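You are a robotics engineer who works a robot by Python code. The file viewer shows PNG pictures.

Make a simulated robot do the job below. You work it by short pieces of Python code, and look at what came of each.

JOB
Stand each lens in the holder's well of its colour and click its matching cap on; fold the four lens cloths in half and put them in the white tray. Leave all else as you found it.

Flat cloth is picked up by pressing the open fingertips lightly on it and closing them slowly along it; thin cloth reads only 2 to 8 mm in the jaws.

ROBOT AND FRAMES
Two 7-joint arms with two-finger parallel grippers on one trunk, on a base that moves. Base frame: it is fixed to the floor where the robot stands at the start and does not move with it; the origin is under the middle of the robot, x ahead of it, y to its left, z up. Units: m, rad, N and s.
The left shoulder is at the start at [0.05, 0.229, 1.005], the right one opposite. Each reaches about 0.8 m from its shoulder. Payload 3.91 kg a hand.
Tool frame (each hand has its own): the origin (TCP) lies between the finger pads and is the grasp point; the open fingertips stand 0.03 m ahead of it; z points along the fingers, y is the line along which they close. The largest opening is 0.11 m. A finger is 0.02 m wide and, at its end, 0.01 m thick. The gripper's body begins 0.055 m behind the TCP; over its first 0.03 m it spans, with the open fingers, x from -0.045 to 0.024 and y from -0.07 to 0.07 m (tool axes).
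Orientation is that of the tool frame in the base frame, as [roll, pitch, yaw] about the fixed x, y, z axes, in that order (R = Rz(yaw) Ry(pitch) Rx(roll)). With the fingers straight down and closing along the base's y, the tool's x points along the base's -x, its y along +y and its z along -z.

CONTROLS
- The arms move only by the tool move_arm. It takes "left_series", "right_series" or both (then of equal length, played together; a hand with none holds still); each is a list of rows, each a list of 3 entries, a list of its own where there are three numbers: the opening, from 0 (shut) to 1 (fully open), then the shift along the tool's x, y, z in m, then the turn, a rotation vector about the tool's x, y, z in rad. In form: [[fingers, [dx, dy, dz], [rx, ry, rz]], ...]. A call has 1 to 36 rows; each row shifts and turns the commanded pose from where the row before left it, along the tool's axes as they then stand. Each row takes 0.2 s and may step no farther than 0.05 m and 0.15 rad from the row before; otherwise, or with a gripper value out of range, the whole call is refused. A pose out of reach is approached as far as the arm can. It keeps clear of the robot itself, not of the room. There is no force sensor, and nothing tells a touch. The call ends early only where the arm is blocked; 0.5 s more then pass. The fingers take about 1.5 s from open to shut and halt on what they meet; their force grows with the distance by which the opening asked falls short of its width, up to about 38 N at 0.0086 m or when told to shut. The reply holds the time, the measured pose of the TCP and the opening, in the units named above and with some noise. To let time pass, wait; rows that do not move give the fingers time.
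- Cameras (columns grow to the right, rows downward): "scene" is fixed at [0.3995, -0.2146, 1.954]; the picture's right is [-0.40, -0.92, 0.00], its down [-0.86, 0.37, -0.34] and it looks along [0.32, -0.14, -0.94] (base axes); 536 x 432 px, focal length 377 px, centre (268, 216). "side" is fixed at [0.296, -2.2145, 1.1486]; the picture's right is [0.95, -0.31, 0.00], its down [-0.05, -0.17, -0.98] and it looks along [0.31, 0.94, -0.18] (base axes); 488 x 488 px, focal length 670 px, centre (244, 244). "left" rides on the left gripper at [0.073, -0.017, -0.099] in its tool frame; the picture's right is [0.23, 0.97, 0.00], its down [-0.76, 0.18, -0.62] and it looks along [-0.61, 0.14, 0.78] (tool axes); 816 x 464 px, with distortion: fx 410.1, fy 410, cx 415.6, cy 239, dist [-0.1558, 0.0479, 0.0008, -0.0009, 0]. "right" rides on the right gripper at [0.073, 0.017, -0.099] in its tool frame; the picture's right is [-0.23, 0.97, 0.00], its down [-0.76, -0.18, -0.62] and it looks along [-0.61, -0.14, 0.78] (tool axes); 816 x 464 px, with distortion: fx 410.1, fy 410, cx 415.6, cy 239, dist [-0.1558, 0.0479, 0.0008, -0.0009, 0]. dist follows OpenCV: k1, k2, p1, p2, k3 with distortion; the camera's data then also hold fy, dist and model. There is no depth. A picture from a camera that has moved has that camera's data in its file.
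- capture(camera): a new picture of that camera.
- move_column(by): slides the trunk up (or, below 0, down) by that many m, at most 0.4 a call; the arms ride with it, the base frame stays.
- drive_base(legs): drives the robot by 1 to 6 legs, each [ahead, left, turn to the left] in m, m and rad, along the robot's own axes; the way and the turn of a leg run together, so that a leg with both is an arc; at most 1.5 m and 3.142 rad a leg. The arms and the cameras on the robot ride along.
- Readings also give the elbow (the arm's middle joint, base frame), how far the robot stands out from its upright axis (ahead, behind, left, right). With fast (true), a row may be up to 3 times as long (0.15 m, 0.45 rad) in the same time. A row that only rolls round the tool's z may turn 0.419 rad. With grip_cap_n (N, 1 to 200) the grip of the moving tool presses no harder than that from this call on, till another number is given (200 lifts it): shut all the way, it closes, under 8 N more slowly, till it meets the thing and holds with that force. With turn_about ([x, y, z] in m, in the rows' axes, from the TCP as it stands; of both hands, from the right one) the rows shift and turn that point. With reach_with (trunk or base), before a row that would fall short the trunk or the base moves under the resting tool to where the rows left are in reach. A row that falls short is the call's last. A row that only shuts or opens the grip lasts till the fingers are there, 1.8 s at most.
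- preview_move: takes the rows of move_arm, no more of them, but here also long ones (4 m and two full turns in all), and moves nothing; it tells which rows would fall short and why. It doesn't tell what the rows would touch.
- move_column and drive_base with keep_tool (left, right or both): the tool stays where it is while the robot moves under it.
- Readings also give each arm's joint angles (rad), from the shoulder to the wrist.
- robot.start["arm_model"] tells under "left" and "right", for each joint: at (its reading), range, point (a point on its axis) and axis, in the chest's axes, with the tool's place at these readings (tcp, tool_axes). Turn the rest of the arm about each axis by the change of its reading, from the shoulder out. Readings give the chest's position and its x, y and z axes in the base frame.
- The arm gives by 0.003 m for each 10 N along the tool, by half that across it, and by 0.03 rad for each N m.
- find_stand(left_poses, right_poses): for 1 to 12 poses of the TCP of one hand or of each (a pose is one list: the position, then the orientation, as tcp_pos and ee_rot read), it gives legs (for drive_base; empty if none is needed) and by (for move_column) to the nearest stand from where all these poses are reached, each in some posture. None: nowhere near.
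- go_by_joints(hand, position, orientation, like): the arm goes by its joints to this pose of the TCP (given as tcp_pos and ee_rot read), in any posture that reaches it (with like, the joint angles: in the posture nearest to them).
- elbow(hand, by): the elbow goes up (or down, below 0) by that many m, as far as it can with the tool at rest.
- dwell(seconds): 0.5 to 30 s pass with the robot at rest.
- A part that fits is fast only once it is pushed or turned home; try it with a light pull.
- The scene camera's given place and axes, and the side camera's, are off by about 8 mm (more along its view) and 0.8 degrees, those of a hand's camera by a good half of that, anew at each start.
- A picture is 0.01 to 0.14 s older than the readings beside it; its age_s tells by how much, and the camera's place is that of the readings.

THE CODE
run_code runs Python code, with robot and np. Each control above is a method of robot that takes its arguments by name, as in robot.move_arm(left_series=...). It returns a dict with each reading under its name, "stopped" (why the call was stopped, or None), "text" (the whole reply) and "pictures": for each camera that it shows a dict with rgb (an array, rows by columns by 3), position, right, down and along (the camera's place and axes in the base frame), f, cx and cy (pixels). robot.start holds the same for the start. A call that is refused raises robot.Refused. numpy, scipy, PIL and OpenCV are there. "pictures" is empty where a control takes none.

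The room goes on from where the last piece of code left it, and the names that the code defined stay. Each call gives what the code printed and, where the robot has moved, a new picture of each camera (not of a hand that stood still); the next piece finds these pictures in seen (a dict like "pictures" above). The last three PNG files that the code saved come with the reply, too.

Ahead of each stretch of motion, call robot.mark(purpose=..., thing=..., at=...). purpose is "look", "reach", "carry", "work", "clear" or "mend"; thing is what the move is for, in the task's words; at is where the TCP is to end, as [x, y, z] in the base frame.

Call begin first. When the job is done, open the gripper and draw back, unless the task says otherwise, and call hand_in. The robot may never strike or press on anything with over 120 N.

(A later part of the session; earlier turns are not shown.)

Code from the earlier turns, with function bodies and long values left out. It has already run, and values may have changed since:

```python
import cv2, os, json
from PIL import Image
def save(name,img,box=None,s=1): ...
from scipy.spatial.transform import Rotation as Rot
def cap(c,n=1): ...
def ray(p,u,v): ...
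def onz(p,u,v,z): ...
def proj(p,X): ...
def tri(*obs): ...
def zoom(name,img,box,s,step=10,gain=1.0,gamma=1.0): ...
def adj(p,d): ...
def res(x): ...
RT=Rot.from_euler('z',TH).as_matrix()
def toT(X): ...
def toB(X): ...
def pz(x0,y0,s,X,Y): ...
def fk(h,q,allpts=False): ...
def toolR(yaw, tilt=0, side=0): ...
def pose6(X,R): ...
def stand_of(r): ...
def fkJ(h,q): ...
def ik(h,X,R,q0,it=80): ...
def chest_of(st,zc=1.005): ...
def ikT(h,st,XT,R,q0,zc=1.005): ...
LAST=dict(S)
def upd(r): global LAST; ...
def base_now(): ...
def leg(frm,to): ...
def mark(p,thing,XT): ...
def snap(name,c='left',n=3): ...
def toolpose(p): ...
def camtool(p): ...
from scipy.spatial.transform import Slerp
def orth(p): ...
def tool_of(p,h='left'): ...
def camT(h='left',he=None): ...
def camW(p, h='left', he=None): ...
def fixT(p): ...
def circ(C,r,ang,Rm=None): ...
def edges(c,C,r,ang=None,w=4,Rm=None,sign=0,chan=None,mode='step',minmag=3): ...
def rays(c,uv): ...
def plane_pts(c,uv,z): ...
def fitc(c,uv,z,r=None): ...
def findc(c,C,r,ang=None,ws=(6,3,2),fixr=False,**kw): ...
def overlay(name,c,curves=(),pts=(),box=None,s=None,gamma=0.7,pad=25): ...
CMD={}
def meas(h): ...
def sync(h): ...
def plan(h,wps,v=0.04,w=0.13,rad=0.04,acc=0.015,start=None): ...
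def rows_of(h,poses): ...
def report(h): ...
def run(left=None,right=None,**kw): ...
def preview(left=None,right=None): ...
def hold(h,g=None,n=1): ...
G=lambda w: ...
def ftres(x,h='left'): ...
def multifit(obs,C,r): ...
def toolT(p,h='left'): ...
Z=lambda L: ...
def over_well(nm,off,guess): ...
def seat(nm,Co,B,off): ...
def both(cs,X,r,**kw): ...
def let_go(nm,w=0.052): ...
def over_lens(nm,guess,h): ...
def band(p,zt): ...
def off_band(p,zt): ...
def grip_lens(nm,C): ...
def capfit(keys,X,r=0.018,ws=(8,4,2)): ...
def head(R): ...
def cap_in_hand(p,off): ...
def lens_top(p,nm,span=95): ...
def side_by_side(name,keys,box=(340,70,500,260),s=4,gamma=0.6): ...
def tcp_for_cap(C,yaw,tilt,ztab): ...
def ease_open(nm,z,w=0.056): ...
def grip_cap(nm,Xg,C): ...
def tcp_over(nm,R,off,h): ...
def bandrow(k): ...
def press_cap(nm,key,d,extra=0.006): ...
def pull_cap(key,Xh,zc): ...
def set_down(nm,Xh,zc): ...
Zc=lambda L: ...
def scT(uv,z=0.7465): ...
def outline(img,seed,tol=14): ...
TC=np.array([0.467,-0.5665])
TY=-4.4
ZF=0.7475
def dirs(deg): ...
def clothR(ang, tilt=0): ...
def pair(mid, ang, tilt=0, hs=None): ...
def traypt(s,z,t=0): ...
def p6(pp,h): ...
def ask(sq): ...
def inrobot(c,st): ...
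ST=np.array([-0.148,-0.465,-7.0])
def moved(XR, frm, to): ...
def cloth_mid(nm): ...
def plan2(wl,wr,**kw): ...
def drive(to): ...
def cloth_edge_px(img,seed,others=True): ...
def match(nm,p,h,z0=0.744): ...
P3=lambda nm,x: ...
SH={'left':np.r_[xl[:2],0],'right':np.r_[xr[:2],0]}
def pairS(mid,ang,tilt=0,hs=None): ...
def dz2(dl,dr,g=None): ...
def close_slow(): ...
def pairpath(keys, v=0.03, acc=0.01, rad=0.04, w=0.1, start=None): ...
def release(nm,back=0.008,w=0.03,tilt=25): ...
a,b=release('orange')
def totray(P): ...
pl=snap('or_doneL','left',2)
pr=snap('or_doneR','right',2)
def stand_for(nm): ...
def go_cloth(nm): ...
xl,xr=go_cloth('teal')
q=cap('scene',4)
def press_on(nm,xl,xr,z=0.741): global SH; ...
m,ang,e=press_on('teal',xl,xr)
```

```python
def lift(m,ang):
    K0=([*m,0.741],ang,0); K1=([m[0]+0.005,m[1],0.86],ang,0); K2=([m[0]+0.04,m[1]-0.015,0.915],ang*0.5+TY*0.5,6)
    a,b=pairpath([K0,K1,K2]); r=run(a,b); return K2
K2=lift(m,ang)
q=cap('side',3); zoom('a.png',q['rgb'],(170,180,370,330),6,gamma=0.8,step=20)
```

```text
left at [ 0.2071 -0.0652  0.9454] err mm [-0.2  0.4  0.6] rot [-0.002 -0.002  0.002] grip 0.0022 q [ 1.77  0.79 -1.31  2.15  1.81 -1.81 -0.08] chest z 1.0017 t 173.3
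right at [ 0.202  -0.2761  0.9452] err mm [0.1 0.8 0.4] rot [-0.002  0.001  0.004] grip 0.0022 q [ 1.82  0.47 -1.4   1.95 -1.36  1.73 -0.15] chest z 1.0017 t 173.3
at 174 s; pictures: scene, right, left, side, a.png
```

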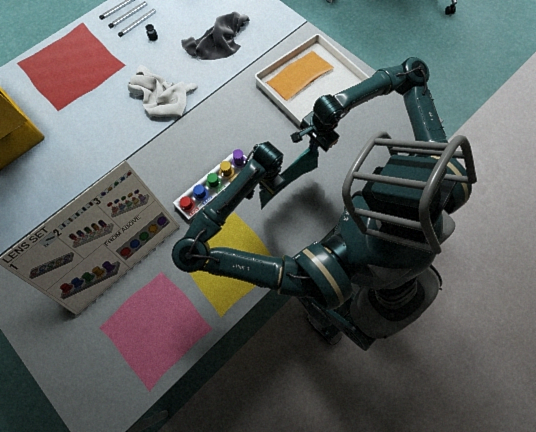

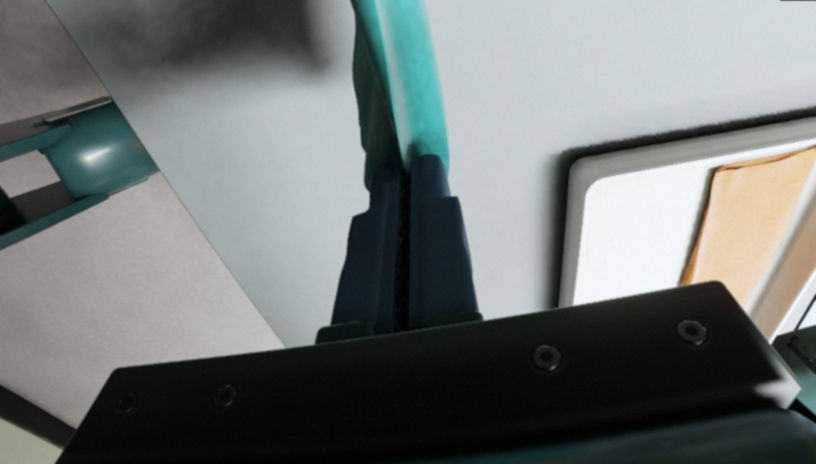

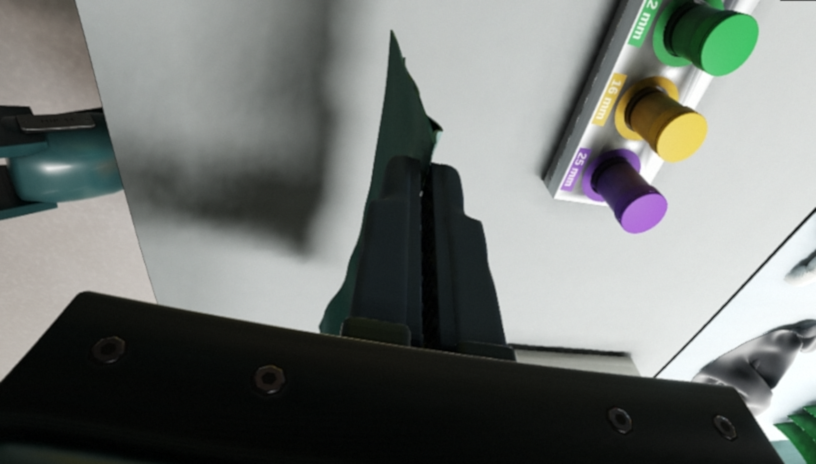

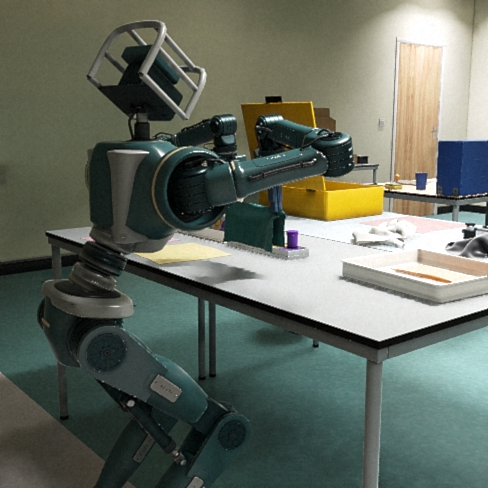

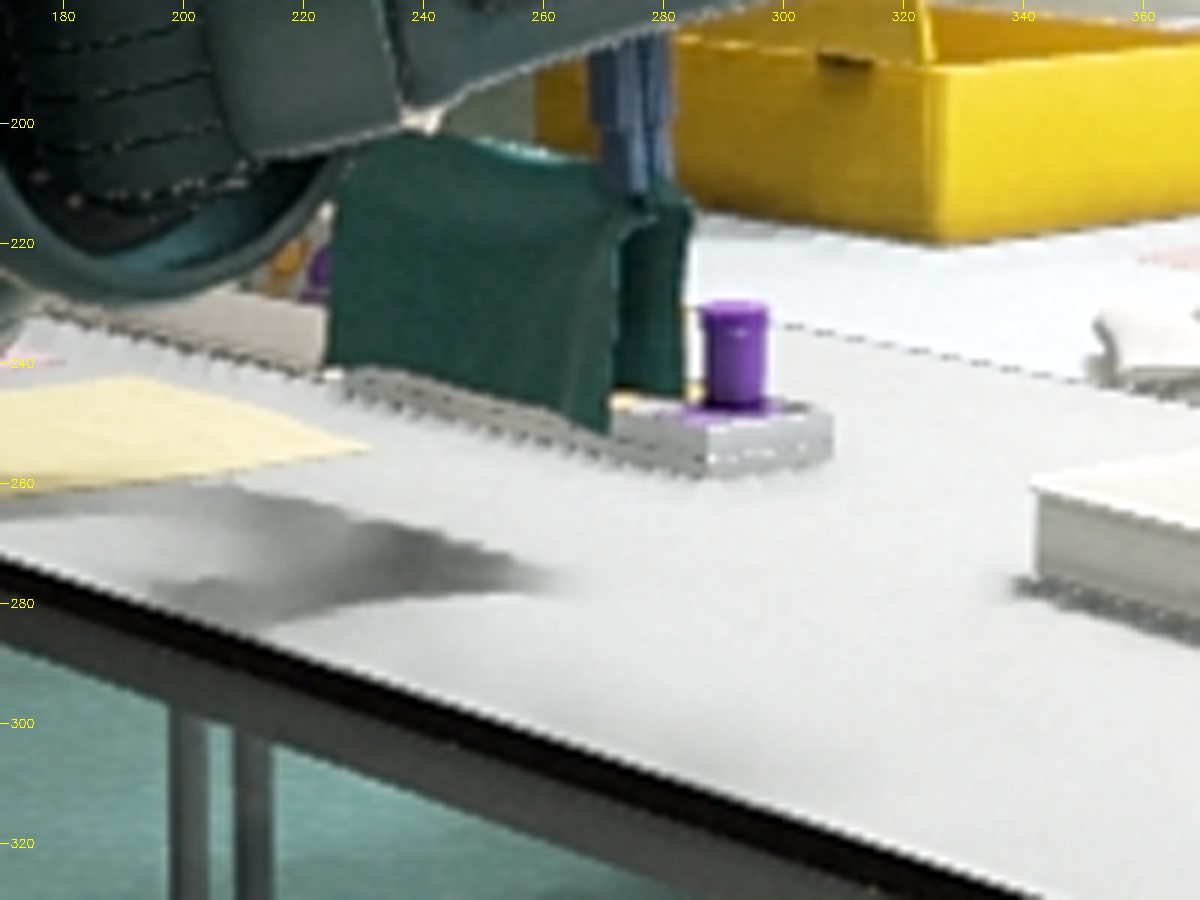

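```python
def to_tray(nm,K2,send):
    mark('carry',nm+' cloth',pairS(traypt(send,ZF+0.009),TY,10)['left'][0])
    r=drive(ST); assert not r['stopped']
    # the pair's pose after the drive, read from the hands
    tips={h:CMD[h][0]+0.03*(RT.T@CMD[h][1][:,2]) for h in CMD}
    mid=(tips['left']-SH['left']+tips['right']-SH['right'])/2; lx=RT.T@CMD['left'][1][:,0]
    return (mid,np.degrees(np.arctan2(lx[1],lx[0]))-90,K2[2])
Kn=to_tray('teal',K2,-0.108); print(Kn)
K3=(traypt(-0.03,0.912),TY,18); K4=(traypt(0.02,ZF+0.132),TY,24)
a,b=pairpath([Kn,K3,K4],v=0.035,acc=0.008,rad=0.04); preview(a,b); r=run(a,b)
q=cap('side',3); zoom('a.png',q['rgb'],(320,180,488,320),7,gamma=0.8,step=20)
```

```text
drive [ 0.057 -0.289  0.   ] None -> [-0.1412 -0.4624 -6.7246]
left at [ 0.2281 -0.3533  0.945 ] err mm [0. 0. 0.] rot [ 0. -0.  0.] grip 0.0022 q [ 1.77  0.79 -1.31  2.15  1.81 -1.81 -0.08] chest z 1.0016 t 177.0
right at [ 0.2237 -0.564   0.945 ] err mm [0. 0. 0.] rot [-0.  0. -0.] grip 0.0022 q [ 1.82  0.47 -1.4   1.95 -1.36  1.73 -0.15] chest z 1.0016 t 177.0
(array([ 0.2278, -0.4605,  0.9152]), np.float64(-1.670884408685552), 6)
13 rows; every row is in reach
left at [ 0.4835 -0.4604  0.9073] err mm [ 0.6 -0.5  0.4] rot [ 0.     0.005 -0.001] grip 0.0022 q [ 1.7   0.29 -1.52  1.2   1.32 -1.46 -0.62] chest z 1.001 t 180.3
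right at [ 0.4698 -0.6711  0.9068] err mm [ 0.7 -0.3 -0.1] rot [0.    0.    0.001] grip 0.0022 q [ 1.69  0.43 -1.51  1.23 -1.8   1.41 -0.8 ] chest z 1.001 t 180.3
at 181 s; pictures: scene, right, left, side, a.png
```

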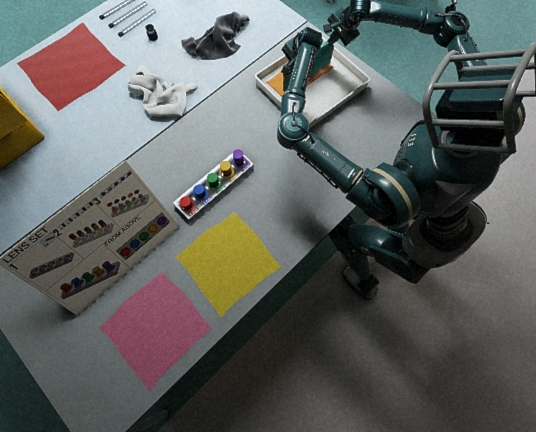

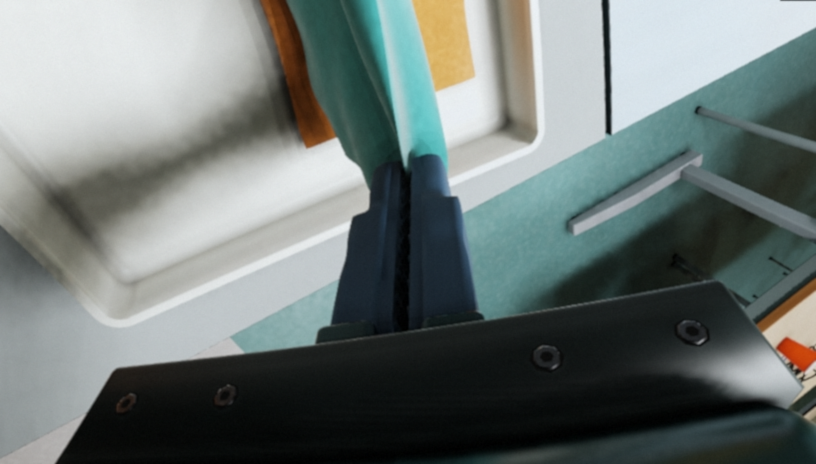

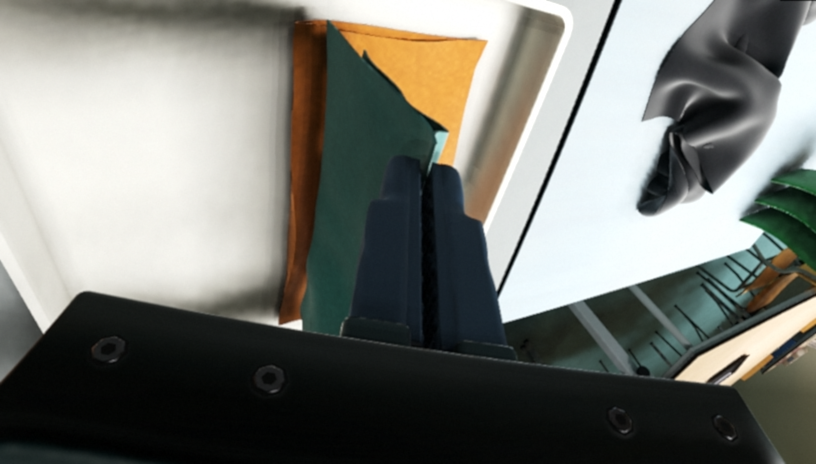

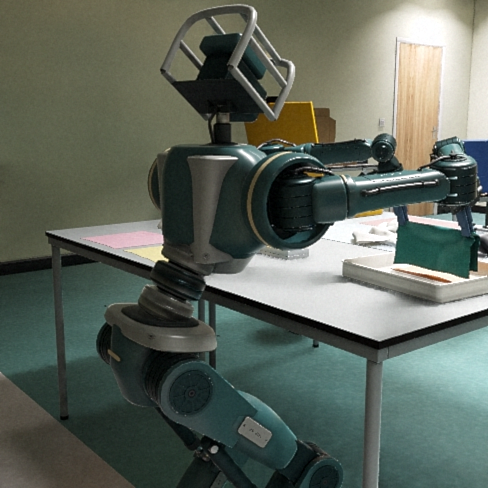

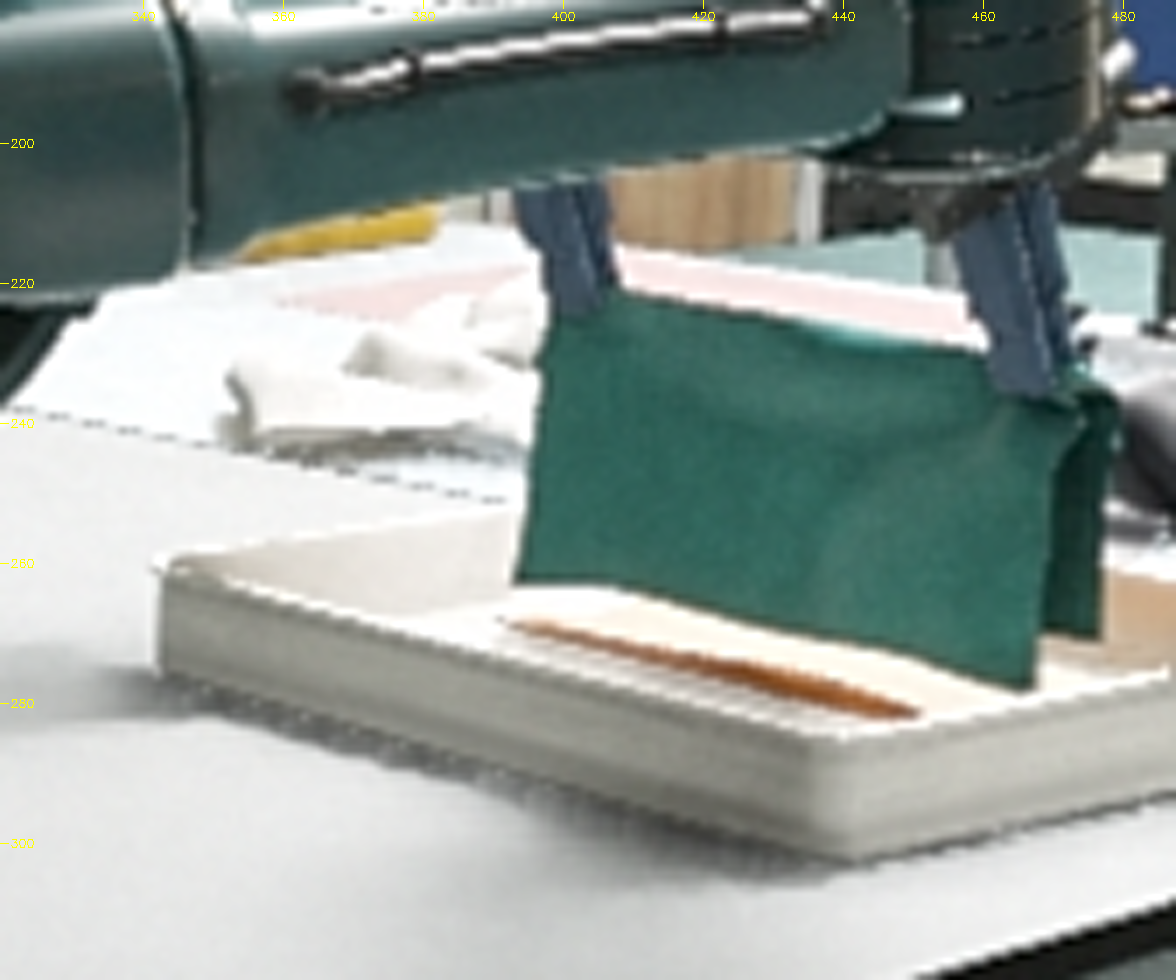

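```python
K5=(traypt(0.010,ZF+0.115),TY,23); K6=(traypt(-0.022,ZF+0.094),TY,20); K7=(traypt(-0.052,ZF+0.068),TY,17)
a,b=pairpath([K4,K5,K6,K7],v=0.016,acc=0.008,rad=0.02); r=run(a,b)
q=cap('side',3); zoom('a.png',q['rgb'],(320,180,488,320),7,gamma=0.8,step=20)
```

```text
left at [ 0.4152 -0.4551  0.8441] err mm [ 0.6 -0.4 -0.1] rot [ 0.     0.    -0.002] grip 0.0022 q [ 1.6   0.39 -1.53  1.49  1.32 -1.5  -0.43] chest z 1.0011 t 183.5
right at [ 0.4004 -0.6663  0.844 ] err mm [-0.3 -0.7 -0.2] rot [ 0.003 -0.002  0.003] grip 0.0022 q [ 1.6   0.56 -1.54  1.53 -1.78  1.44 -0.63] chest z 1.0011 t 183.5
at 183 s; pictures: scene, right, left, side, a.png
```

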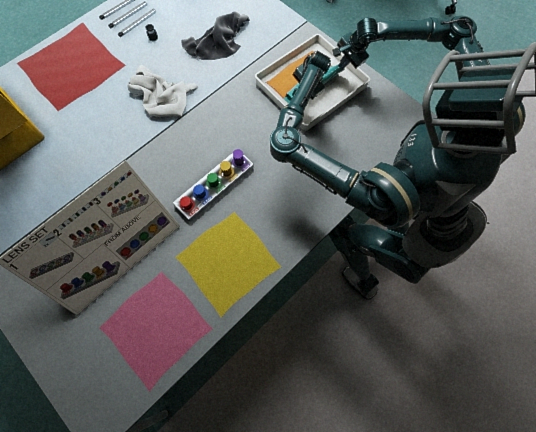

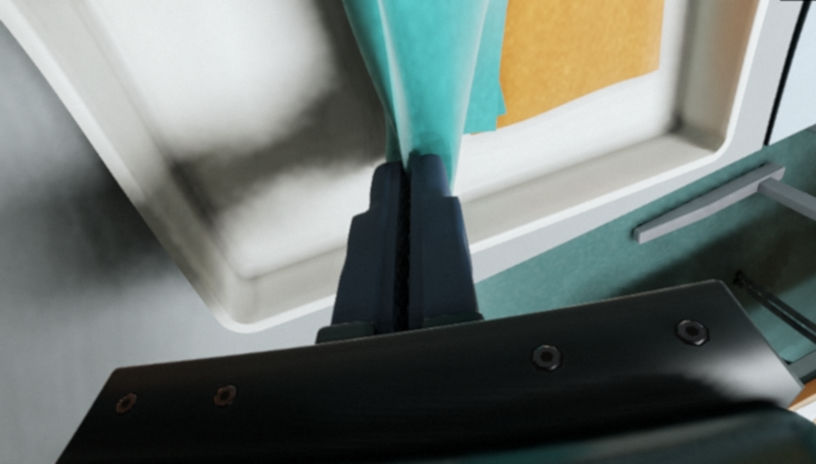

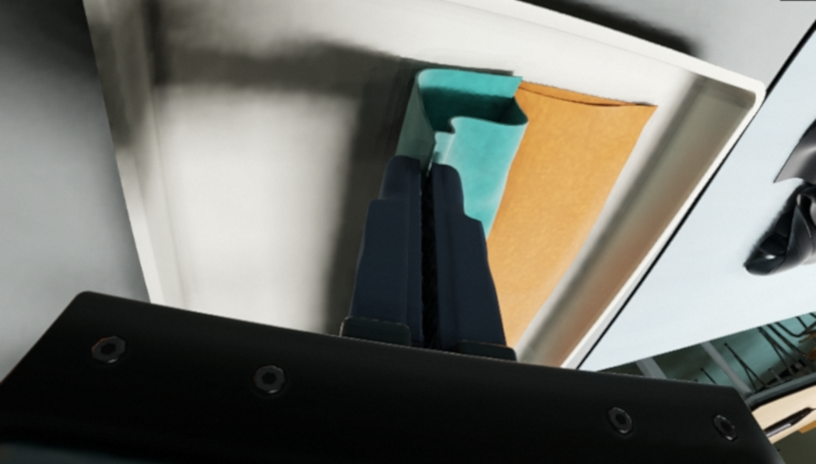

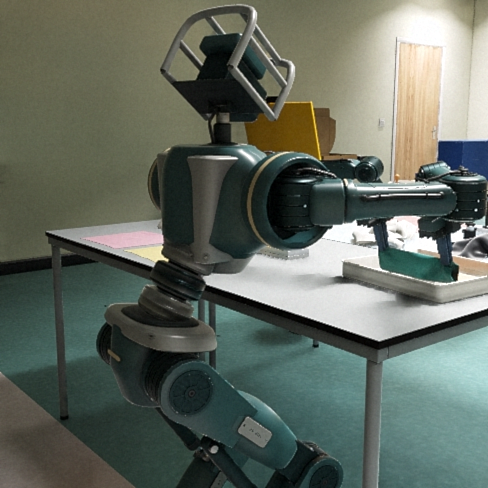

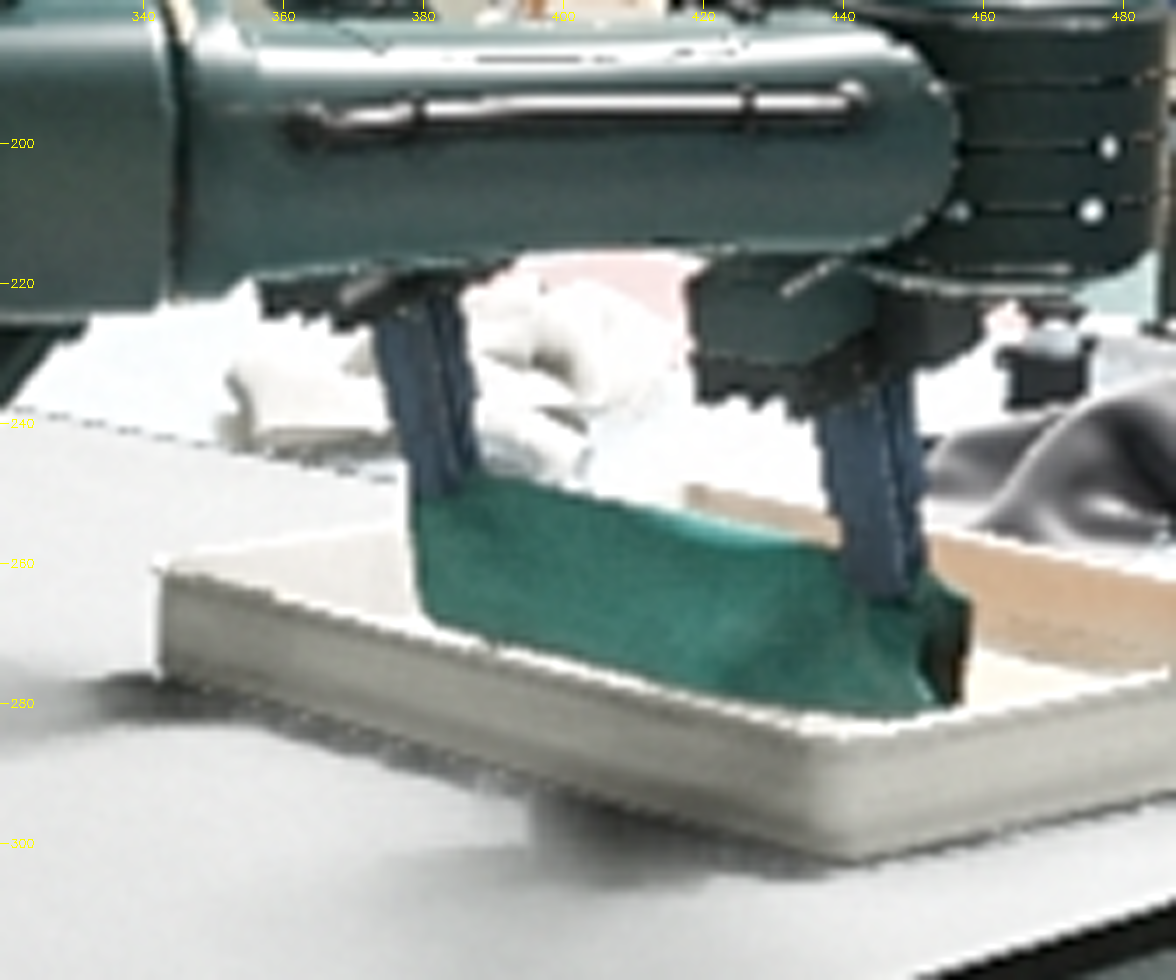

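```python
K8=(traypt(-0.082,ZF+0.053),TY,13); K8b=(traypt(-0.101,ZF+0.029),TY,10); K9=(traypt(-0.112,ZF+0.008),TY,7)
a,b=pairpath([K7,K8,K8b,K9],v=0.016,acc=0.008,rad=0.015); r=run(a,b)
```

```text
left at [ 0.3595 -0.4511  0.7853] err mm [-0.3 -0.6  0. ] rot [ 0.002 -0.004 -0.003] grip 0.0022 q [ 1.5   0.43 -1.57  1.6   1.39 -1.5  -0.36] chest z 1.002 t 185.4
right at [ 0.346  -0.6619  0.7857] err mm [ 0.  -0.5  0.4] rot [ 0.002 -0.006  0.001] grip 0.0022 q [ 1.52  0.6  -1.59  1.64 -1.72  1.45 -0.57] chest z 1.002 t 185.4
at 185 s; pictures: scene, right, left, side
```

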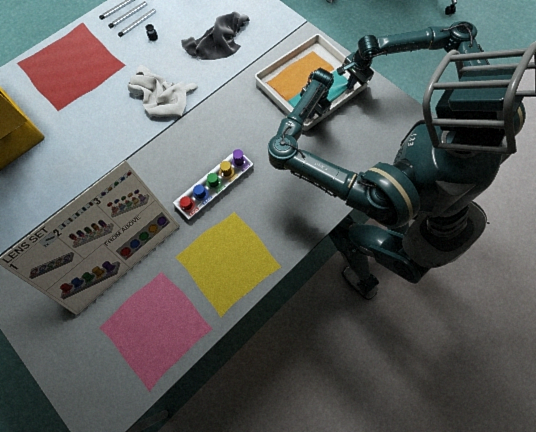

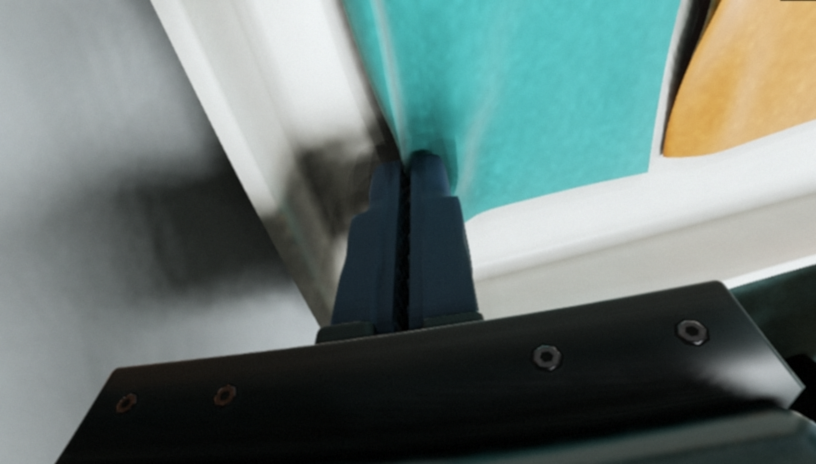

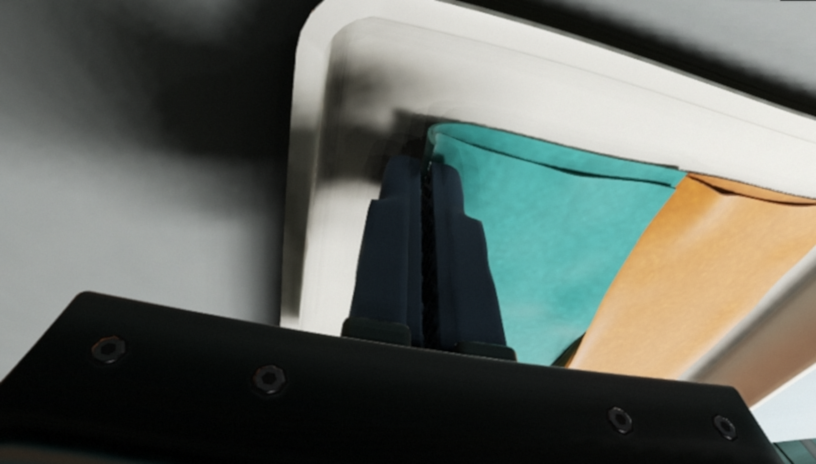

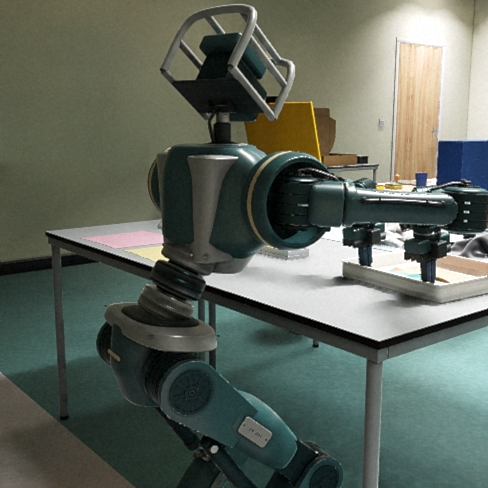

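```python
def release_near(nm,w=0.022,tilt=7):
    out=[]; mark('clear',nm+' cloth',CMD['left'][0]+[0,0,0.06])
    for h in('left','right'):
        X,R,g=CMD[h]; up=w/2*np.sin(np.radians(tilt)); ps=[]
        for k in(0.33,0.67,1.0): ps.append((X+k*np.array([0,0,up]),R,G(w*k)))
        Xo=ps[-1][0]; ps+=[(Xo,R,G(w))]+[(Xo+[0,0,d],R,G(w)) for d in(0.006,0.018,0.038,0.06)]
        out.append(ps)
    return out
a,b=release_near('teal'); r=run(a,b)
```

```text
left at [ 0.3596 -0.4504  0.8464] err mm [-0.3  0.1 -0.2] rot [ 0.002 -0.004 -0.003] grip 0.0223 q [ 1.59  0.43 -1.5   1.6   1.48 -1.61 -0.37] chest z 1.0019 t 188.7
right at [ 0.3462 -0.6618  0.8468] err mm [ 0.2 -0.5  0.2] rot [-0.002 -0.     0.001] grip 0.0224 q [ 1.62  0.6  -1.53  1.63 -1.63  1.57 -0.58] chest z 1.0019 t 188.7
at 189 s; pictures: scene, right, left, side
```

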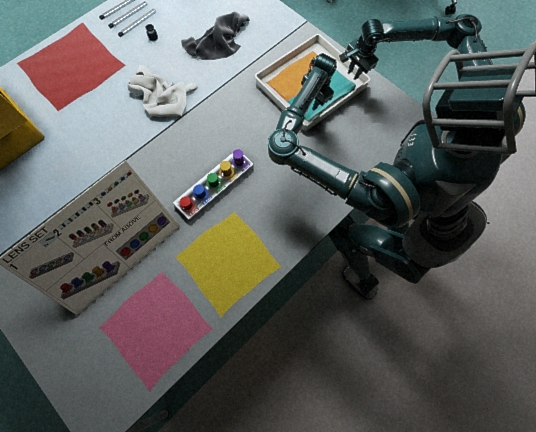

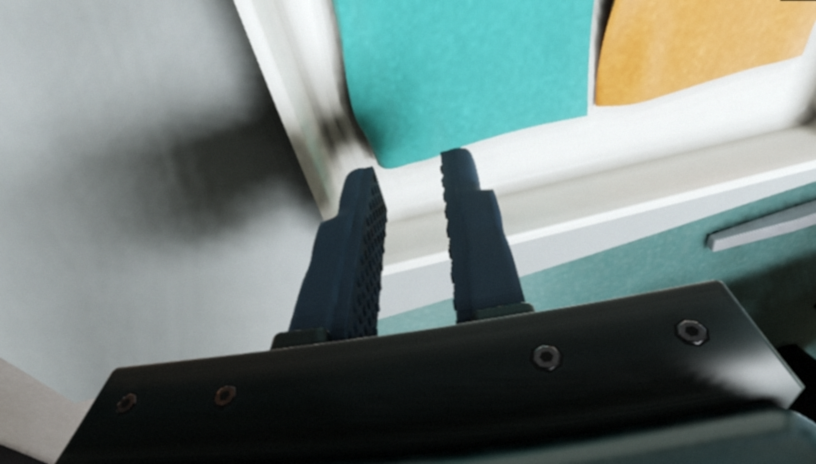

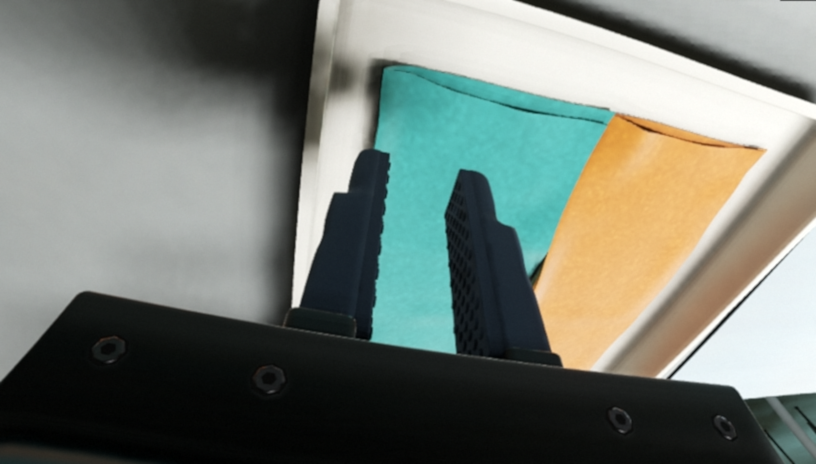

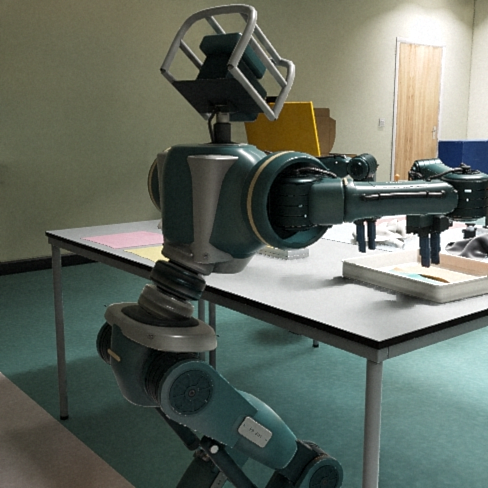

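```python
pl=snap('te_doneL','left',2); pr=snap('te_doneR','right',2)
xl,xr=go_cloth('yellow')
q=cap('scene',5); zoom('b.png',q['rgb'],(240,20,390,140),7)
q=cap('side',5); zoom('c.png',q['rgb'],(335,235,488,310),9,gamma=1.5,step=20)
```

```text
stand [-0.1682  0.1276 -7.    ]
7 rows; every row is in reach
left at [ 0.1997 -0.3394  0.855 ] err mm [0.1 0.  0. ] rot [-0.    -0.002  0.   ] grip 0.0403 q [ 1.61  0.88 -1.44  2.29  1.69 -1.67 -0.09] chest z 1.0016 t 190.8
right at [ 0.1883 -0.5511  0.8555] err mm [-0.5 -0.6  0.5] rot [ 0.002 -0.004  0.   ] grip 0.0403 q [ 1.66  0.46 -1.5   2.08 -1.46  1.62 -0.  ] chest z 1.0016 t 190.8
drive [-0.097  0.583 -0.005] None -> [-0.1739  0.1234 -6.7246]
left at [0.1721 0.2464 0.8551] err mm [0. 0. 0.] rot [ 0. -0.  0.] grip 0.0403 q [ 1.61  0.88 -1.44  2.29  1.69 -1.67 -0.09] chest z 1.0014 t 196.4
right at [0.1609 0.0349 0.8553] err mm [0. 0. 0.] rot [-0.  0. -0.] grip 0.0403 q [ 1.66  0.46 -1.5   2.07 -1.46  1.62 -0.  ] chest z 1.0014 t 196.4
left yellow shift, cloth z [0.0002 0.0045 0.7448] median mm 0.43 900
right yellow shift, cloth z [0.0031 0.0005 0.7452] median mm 0.7 594
at 196 s; pictures: scene, right, left, side, a.png, b.png, c.png
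```

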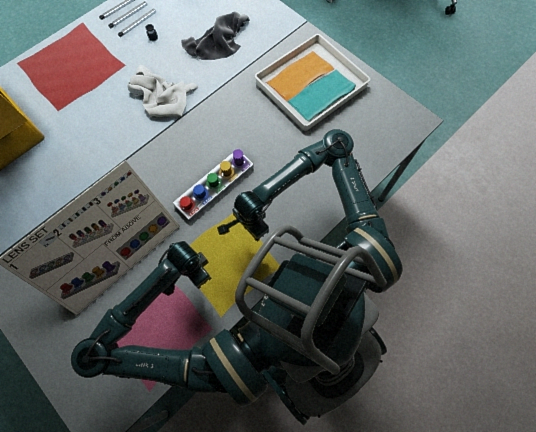

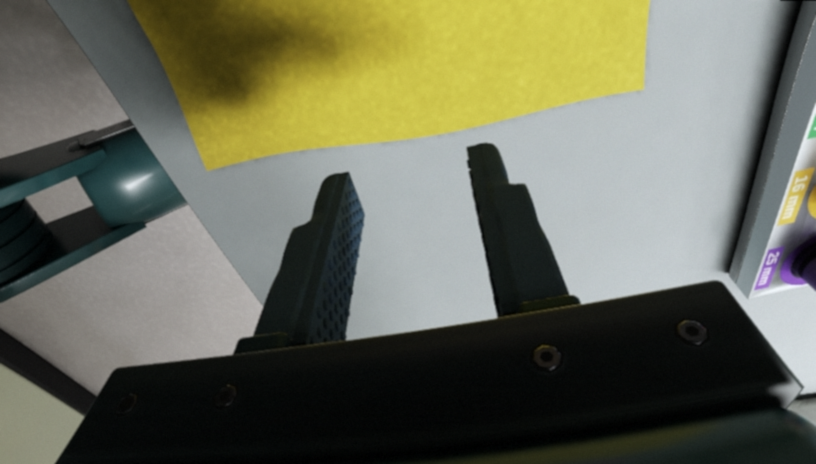

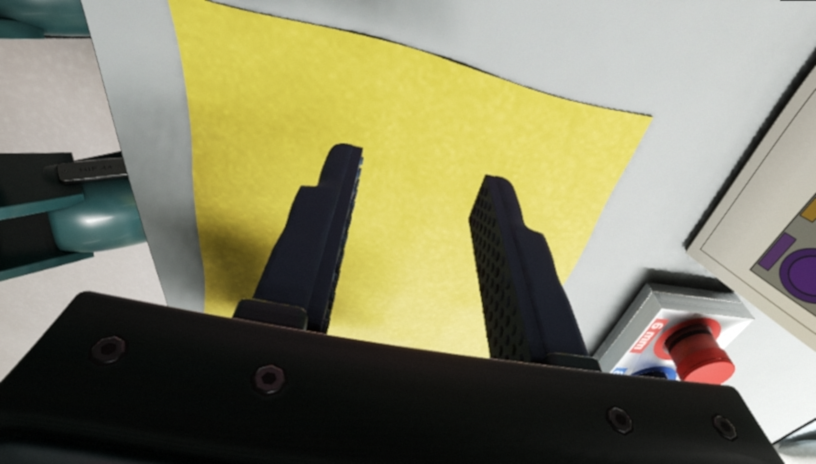

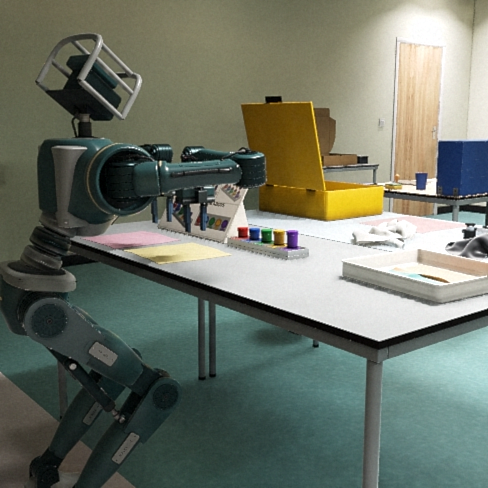

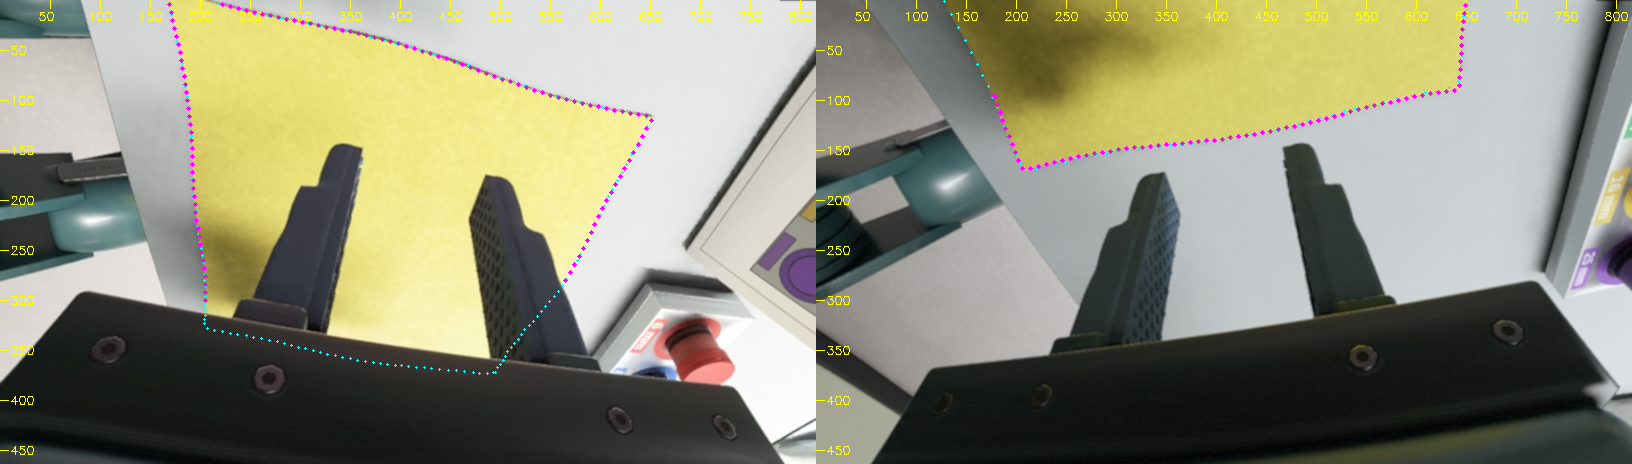

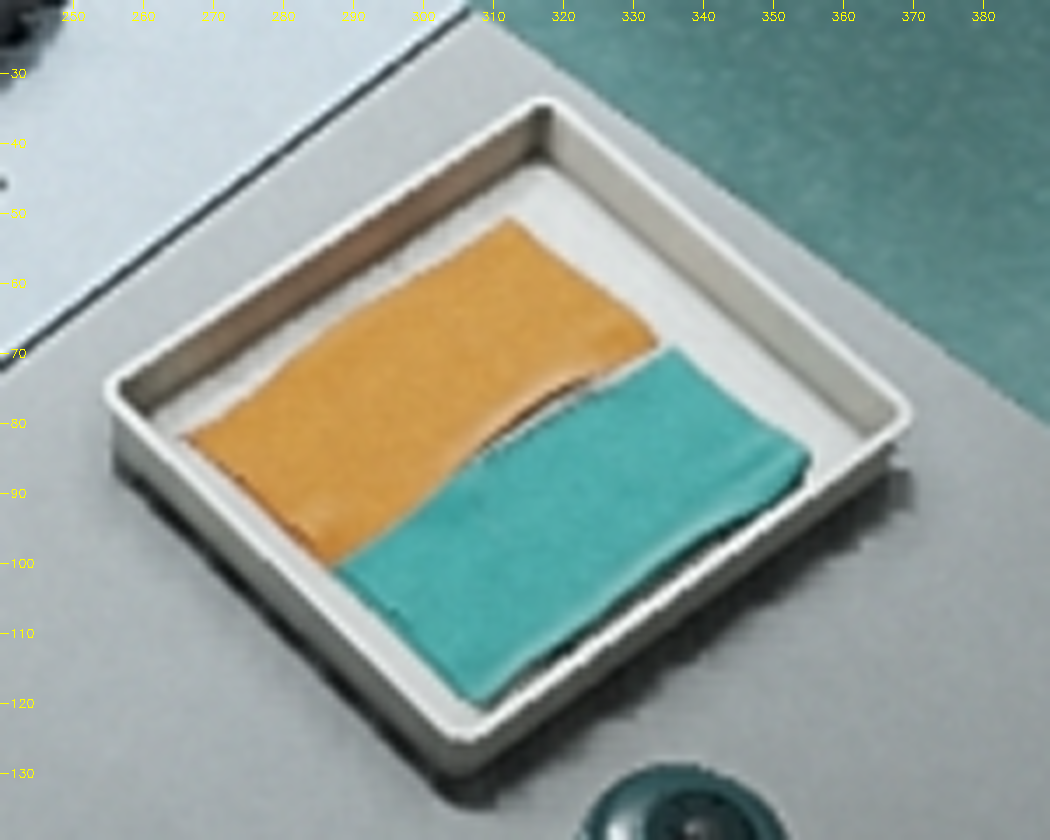

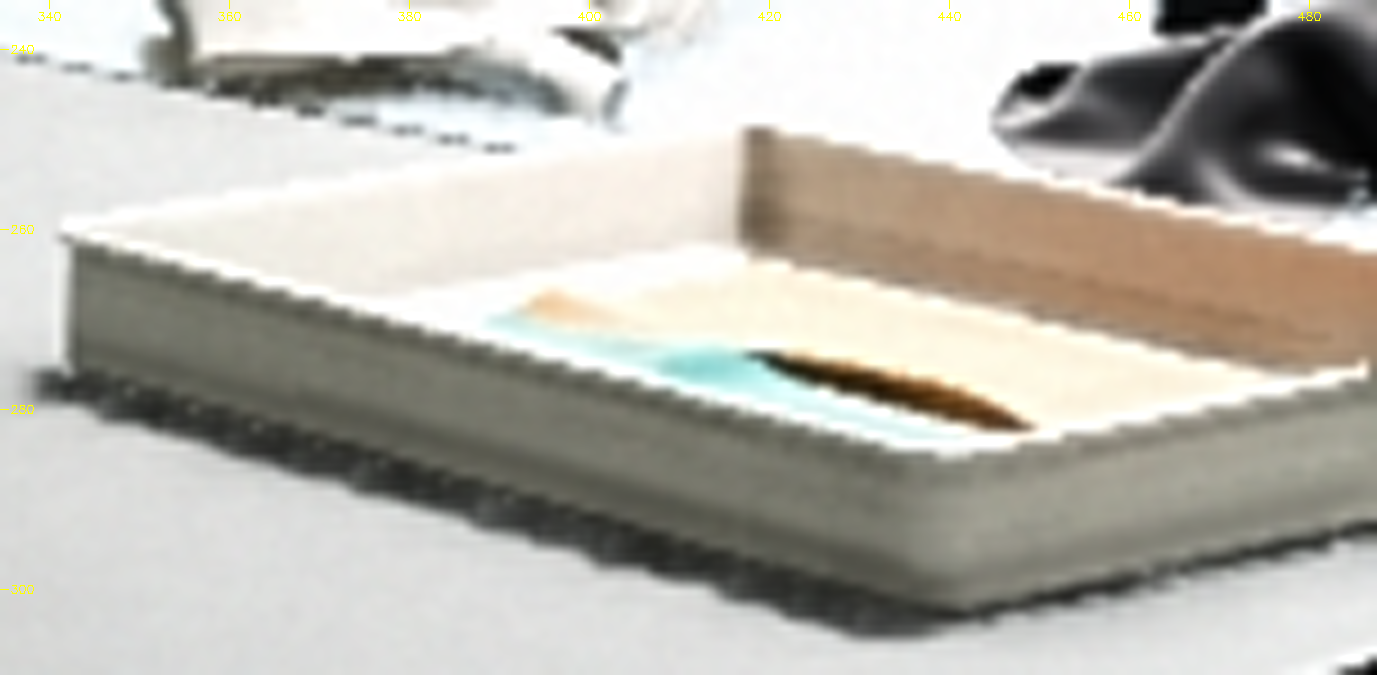

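```python
m,ang,e=press_on('yellow',xl,xr,z=0.7414)
if min(e)>0.0009 and max(e)<0.003:
    mark('work','yellow cloth',CMD['left'][0]); close_slow()
```

```text
left at [0.1734 0.2508 0.7732] err mm [0.2 0.6 1.8] rot [-0.    -0.004  0.004] grip 0.0403 q [ 1.42  0.9  -1.56  2.3   1.43 -1.55 -0.12] chest z 1.0017 t 198.2
right at [0.1619 0.0383 0.7733] err mm [-0.2 -0.3  1.9] rot [-0.    -0.006  0.002] grip 0.0403 q [ 1.51  0.44 -1.64  2.07 -1.67  1.52  0.  ] chest z 1.0017 t 198.2
pressed by mm [1.8 1.9]
left at [0.1739 0.2502 0.7731] err mm [ 0.7 -0.1  1.7] rot [-0.003 -0.001  0.002] grip 0.0022 q [ 1.42  0.9  -1.56  2.29  1.43 -1.55 -0.12] chest z 1.0015 t 201.6
right at [0.1617 0.0386 0.7732] err mm [-0.4 -0.   1.8] rot [0.    0.002 0.001] grip 0.0022 q [ 1.51  0.44 -1.64  2.06 -1.66  1.52 -0.  ] chest z 1.0015 t 201.6
at 202 s; pictures: scene, right, left, side
```

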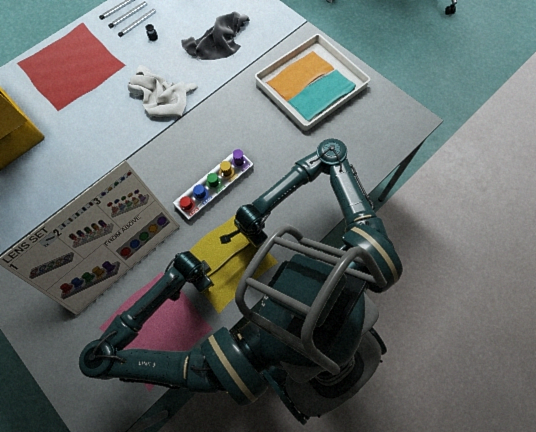

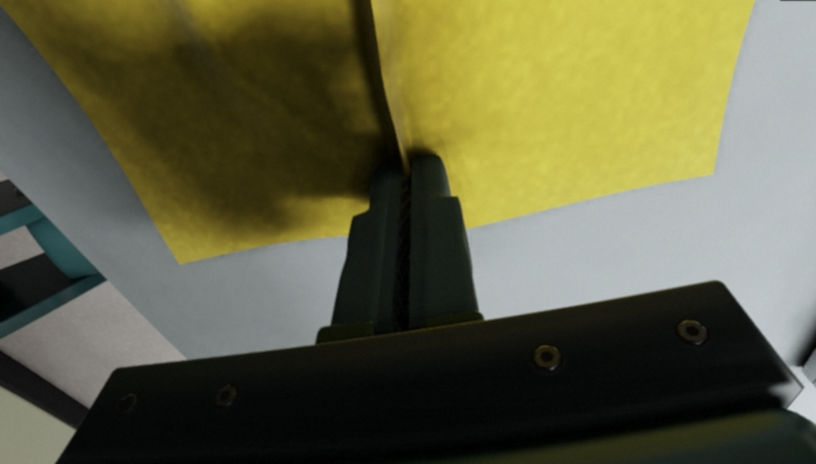

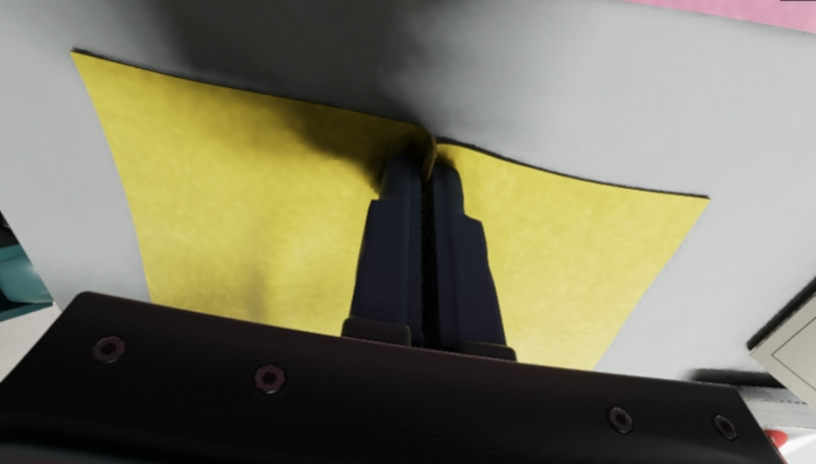

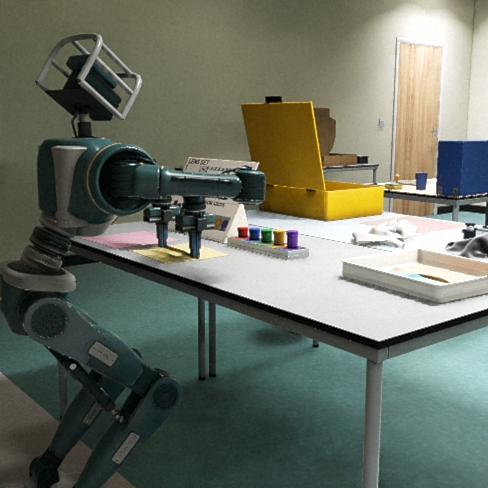

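```python
ST=np.array([-0.155,-0.465,-7.0])
K2=lift(m,ang)
assert 0.001<LAST['left_grip_width']<0.006 and 0.001<LAST['right_grip_width']<0.006
q=cap('side',3); zoom('b.png',q['rgb'],(120,150,300,290),6,gamma=0.8,step=20)
Kn=to_tray('yellow',K2,0.018); print(Kn)
K3=(traypt(0.07,0.915),TY,36); K4=(traypt(0.135,ZF+0.133),TY,46)
a,b=pairpath([Kn,K3,K4],v=0.035,acc=0.008,rad=0.05); preview(a,b); r=run(a,b)
q=cap('side',3); zoom('a.png',q['rgb'],(320,180,488,320),7,gamma=0.8,step=20)
```

```text
left at [0.2107 0.2357 0.9449] err mm [0.1 0.3 0.1] rot [ 0.     0.002 -0.002] grip 0.0022 q [ 1.78  0.8  -1.34  2.12  1.8  -1.8  -0.17] chest z 1.0021 t 203.9
right at [0.1984 0.0238 0.9454] err mm [-0.1 -0.1  0.6] rot [ 0.001 -0.004 -0.   ] grip 0.0022 q [ 1.8   0.46 -1.38  1.94 -1.38  1.76 -0.11] chest z 1.0021 t 203.9
drive [ 0.089 -0.582 -0.005] None -> [-0.1577 -0.4687 -7.8132]
left at [ 0.2288 -0.3602  0.9445] err mm [0. 0. 0.] rot [ 0. -0. -0.] grip 0.0022 q [ 1.78  0.8  -1.34  2.12  1.8  -1.8  -0.17] chest z 1.0021 t 209.8
right at [ 0.2138 -0.5715  0.9449] err mm [0. 0. 0.] rot [-0.  0. -0.] grip 0.0022 q [ 1.79  0.46 -1.38  1.94 -1.38  1.76 -0.11] chest z 1.0021 t 209.8
(array([ 0.2228, -0.4686,  0.9149]), np.float64(-4.9367438409312285), 6)
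16 rows; every row is in reach
left at [ 0.5882 -0.4677  0.9022] err mm [-0.  -0.8  0.9] rot [ 0.003 -0.002 -0.001] grip 0.0022 q [ 1.62  0.19 -1.56  0.88  1.   -1.06 -0.67] chest z 1.001 t 213.5
right at [ 0.5755 -0.6784  0.9007] err mm [ 0.4  0.1 -0.6] rot [-0.    -0.002  0.001] grip 0.0022 q [ 1.61  0.21 -1.52  0.8  -2.05  0.96 -0.89] chest z 1.001 t 213.5
at 214 s; pictures: scene, right, left, side, b.png, a.png
```

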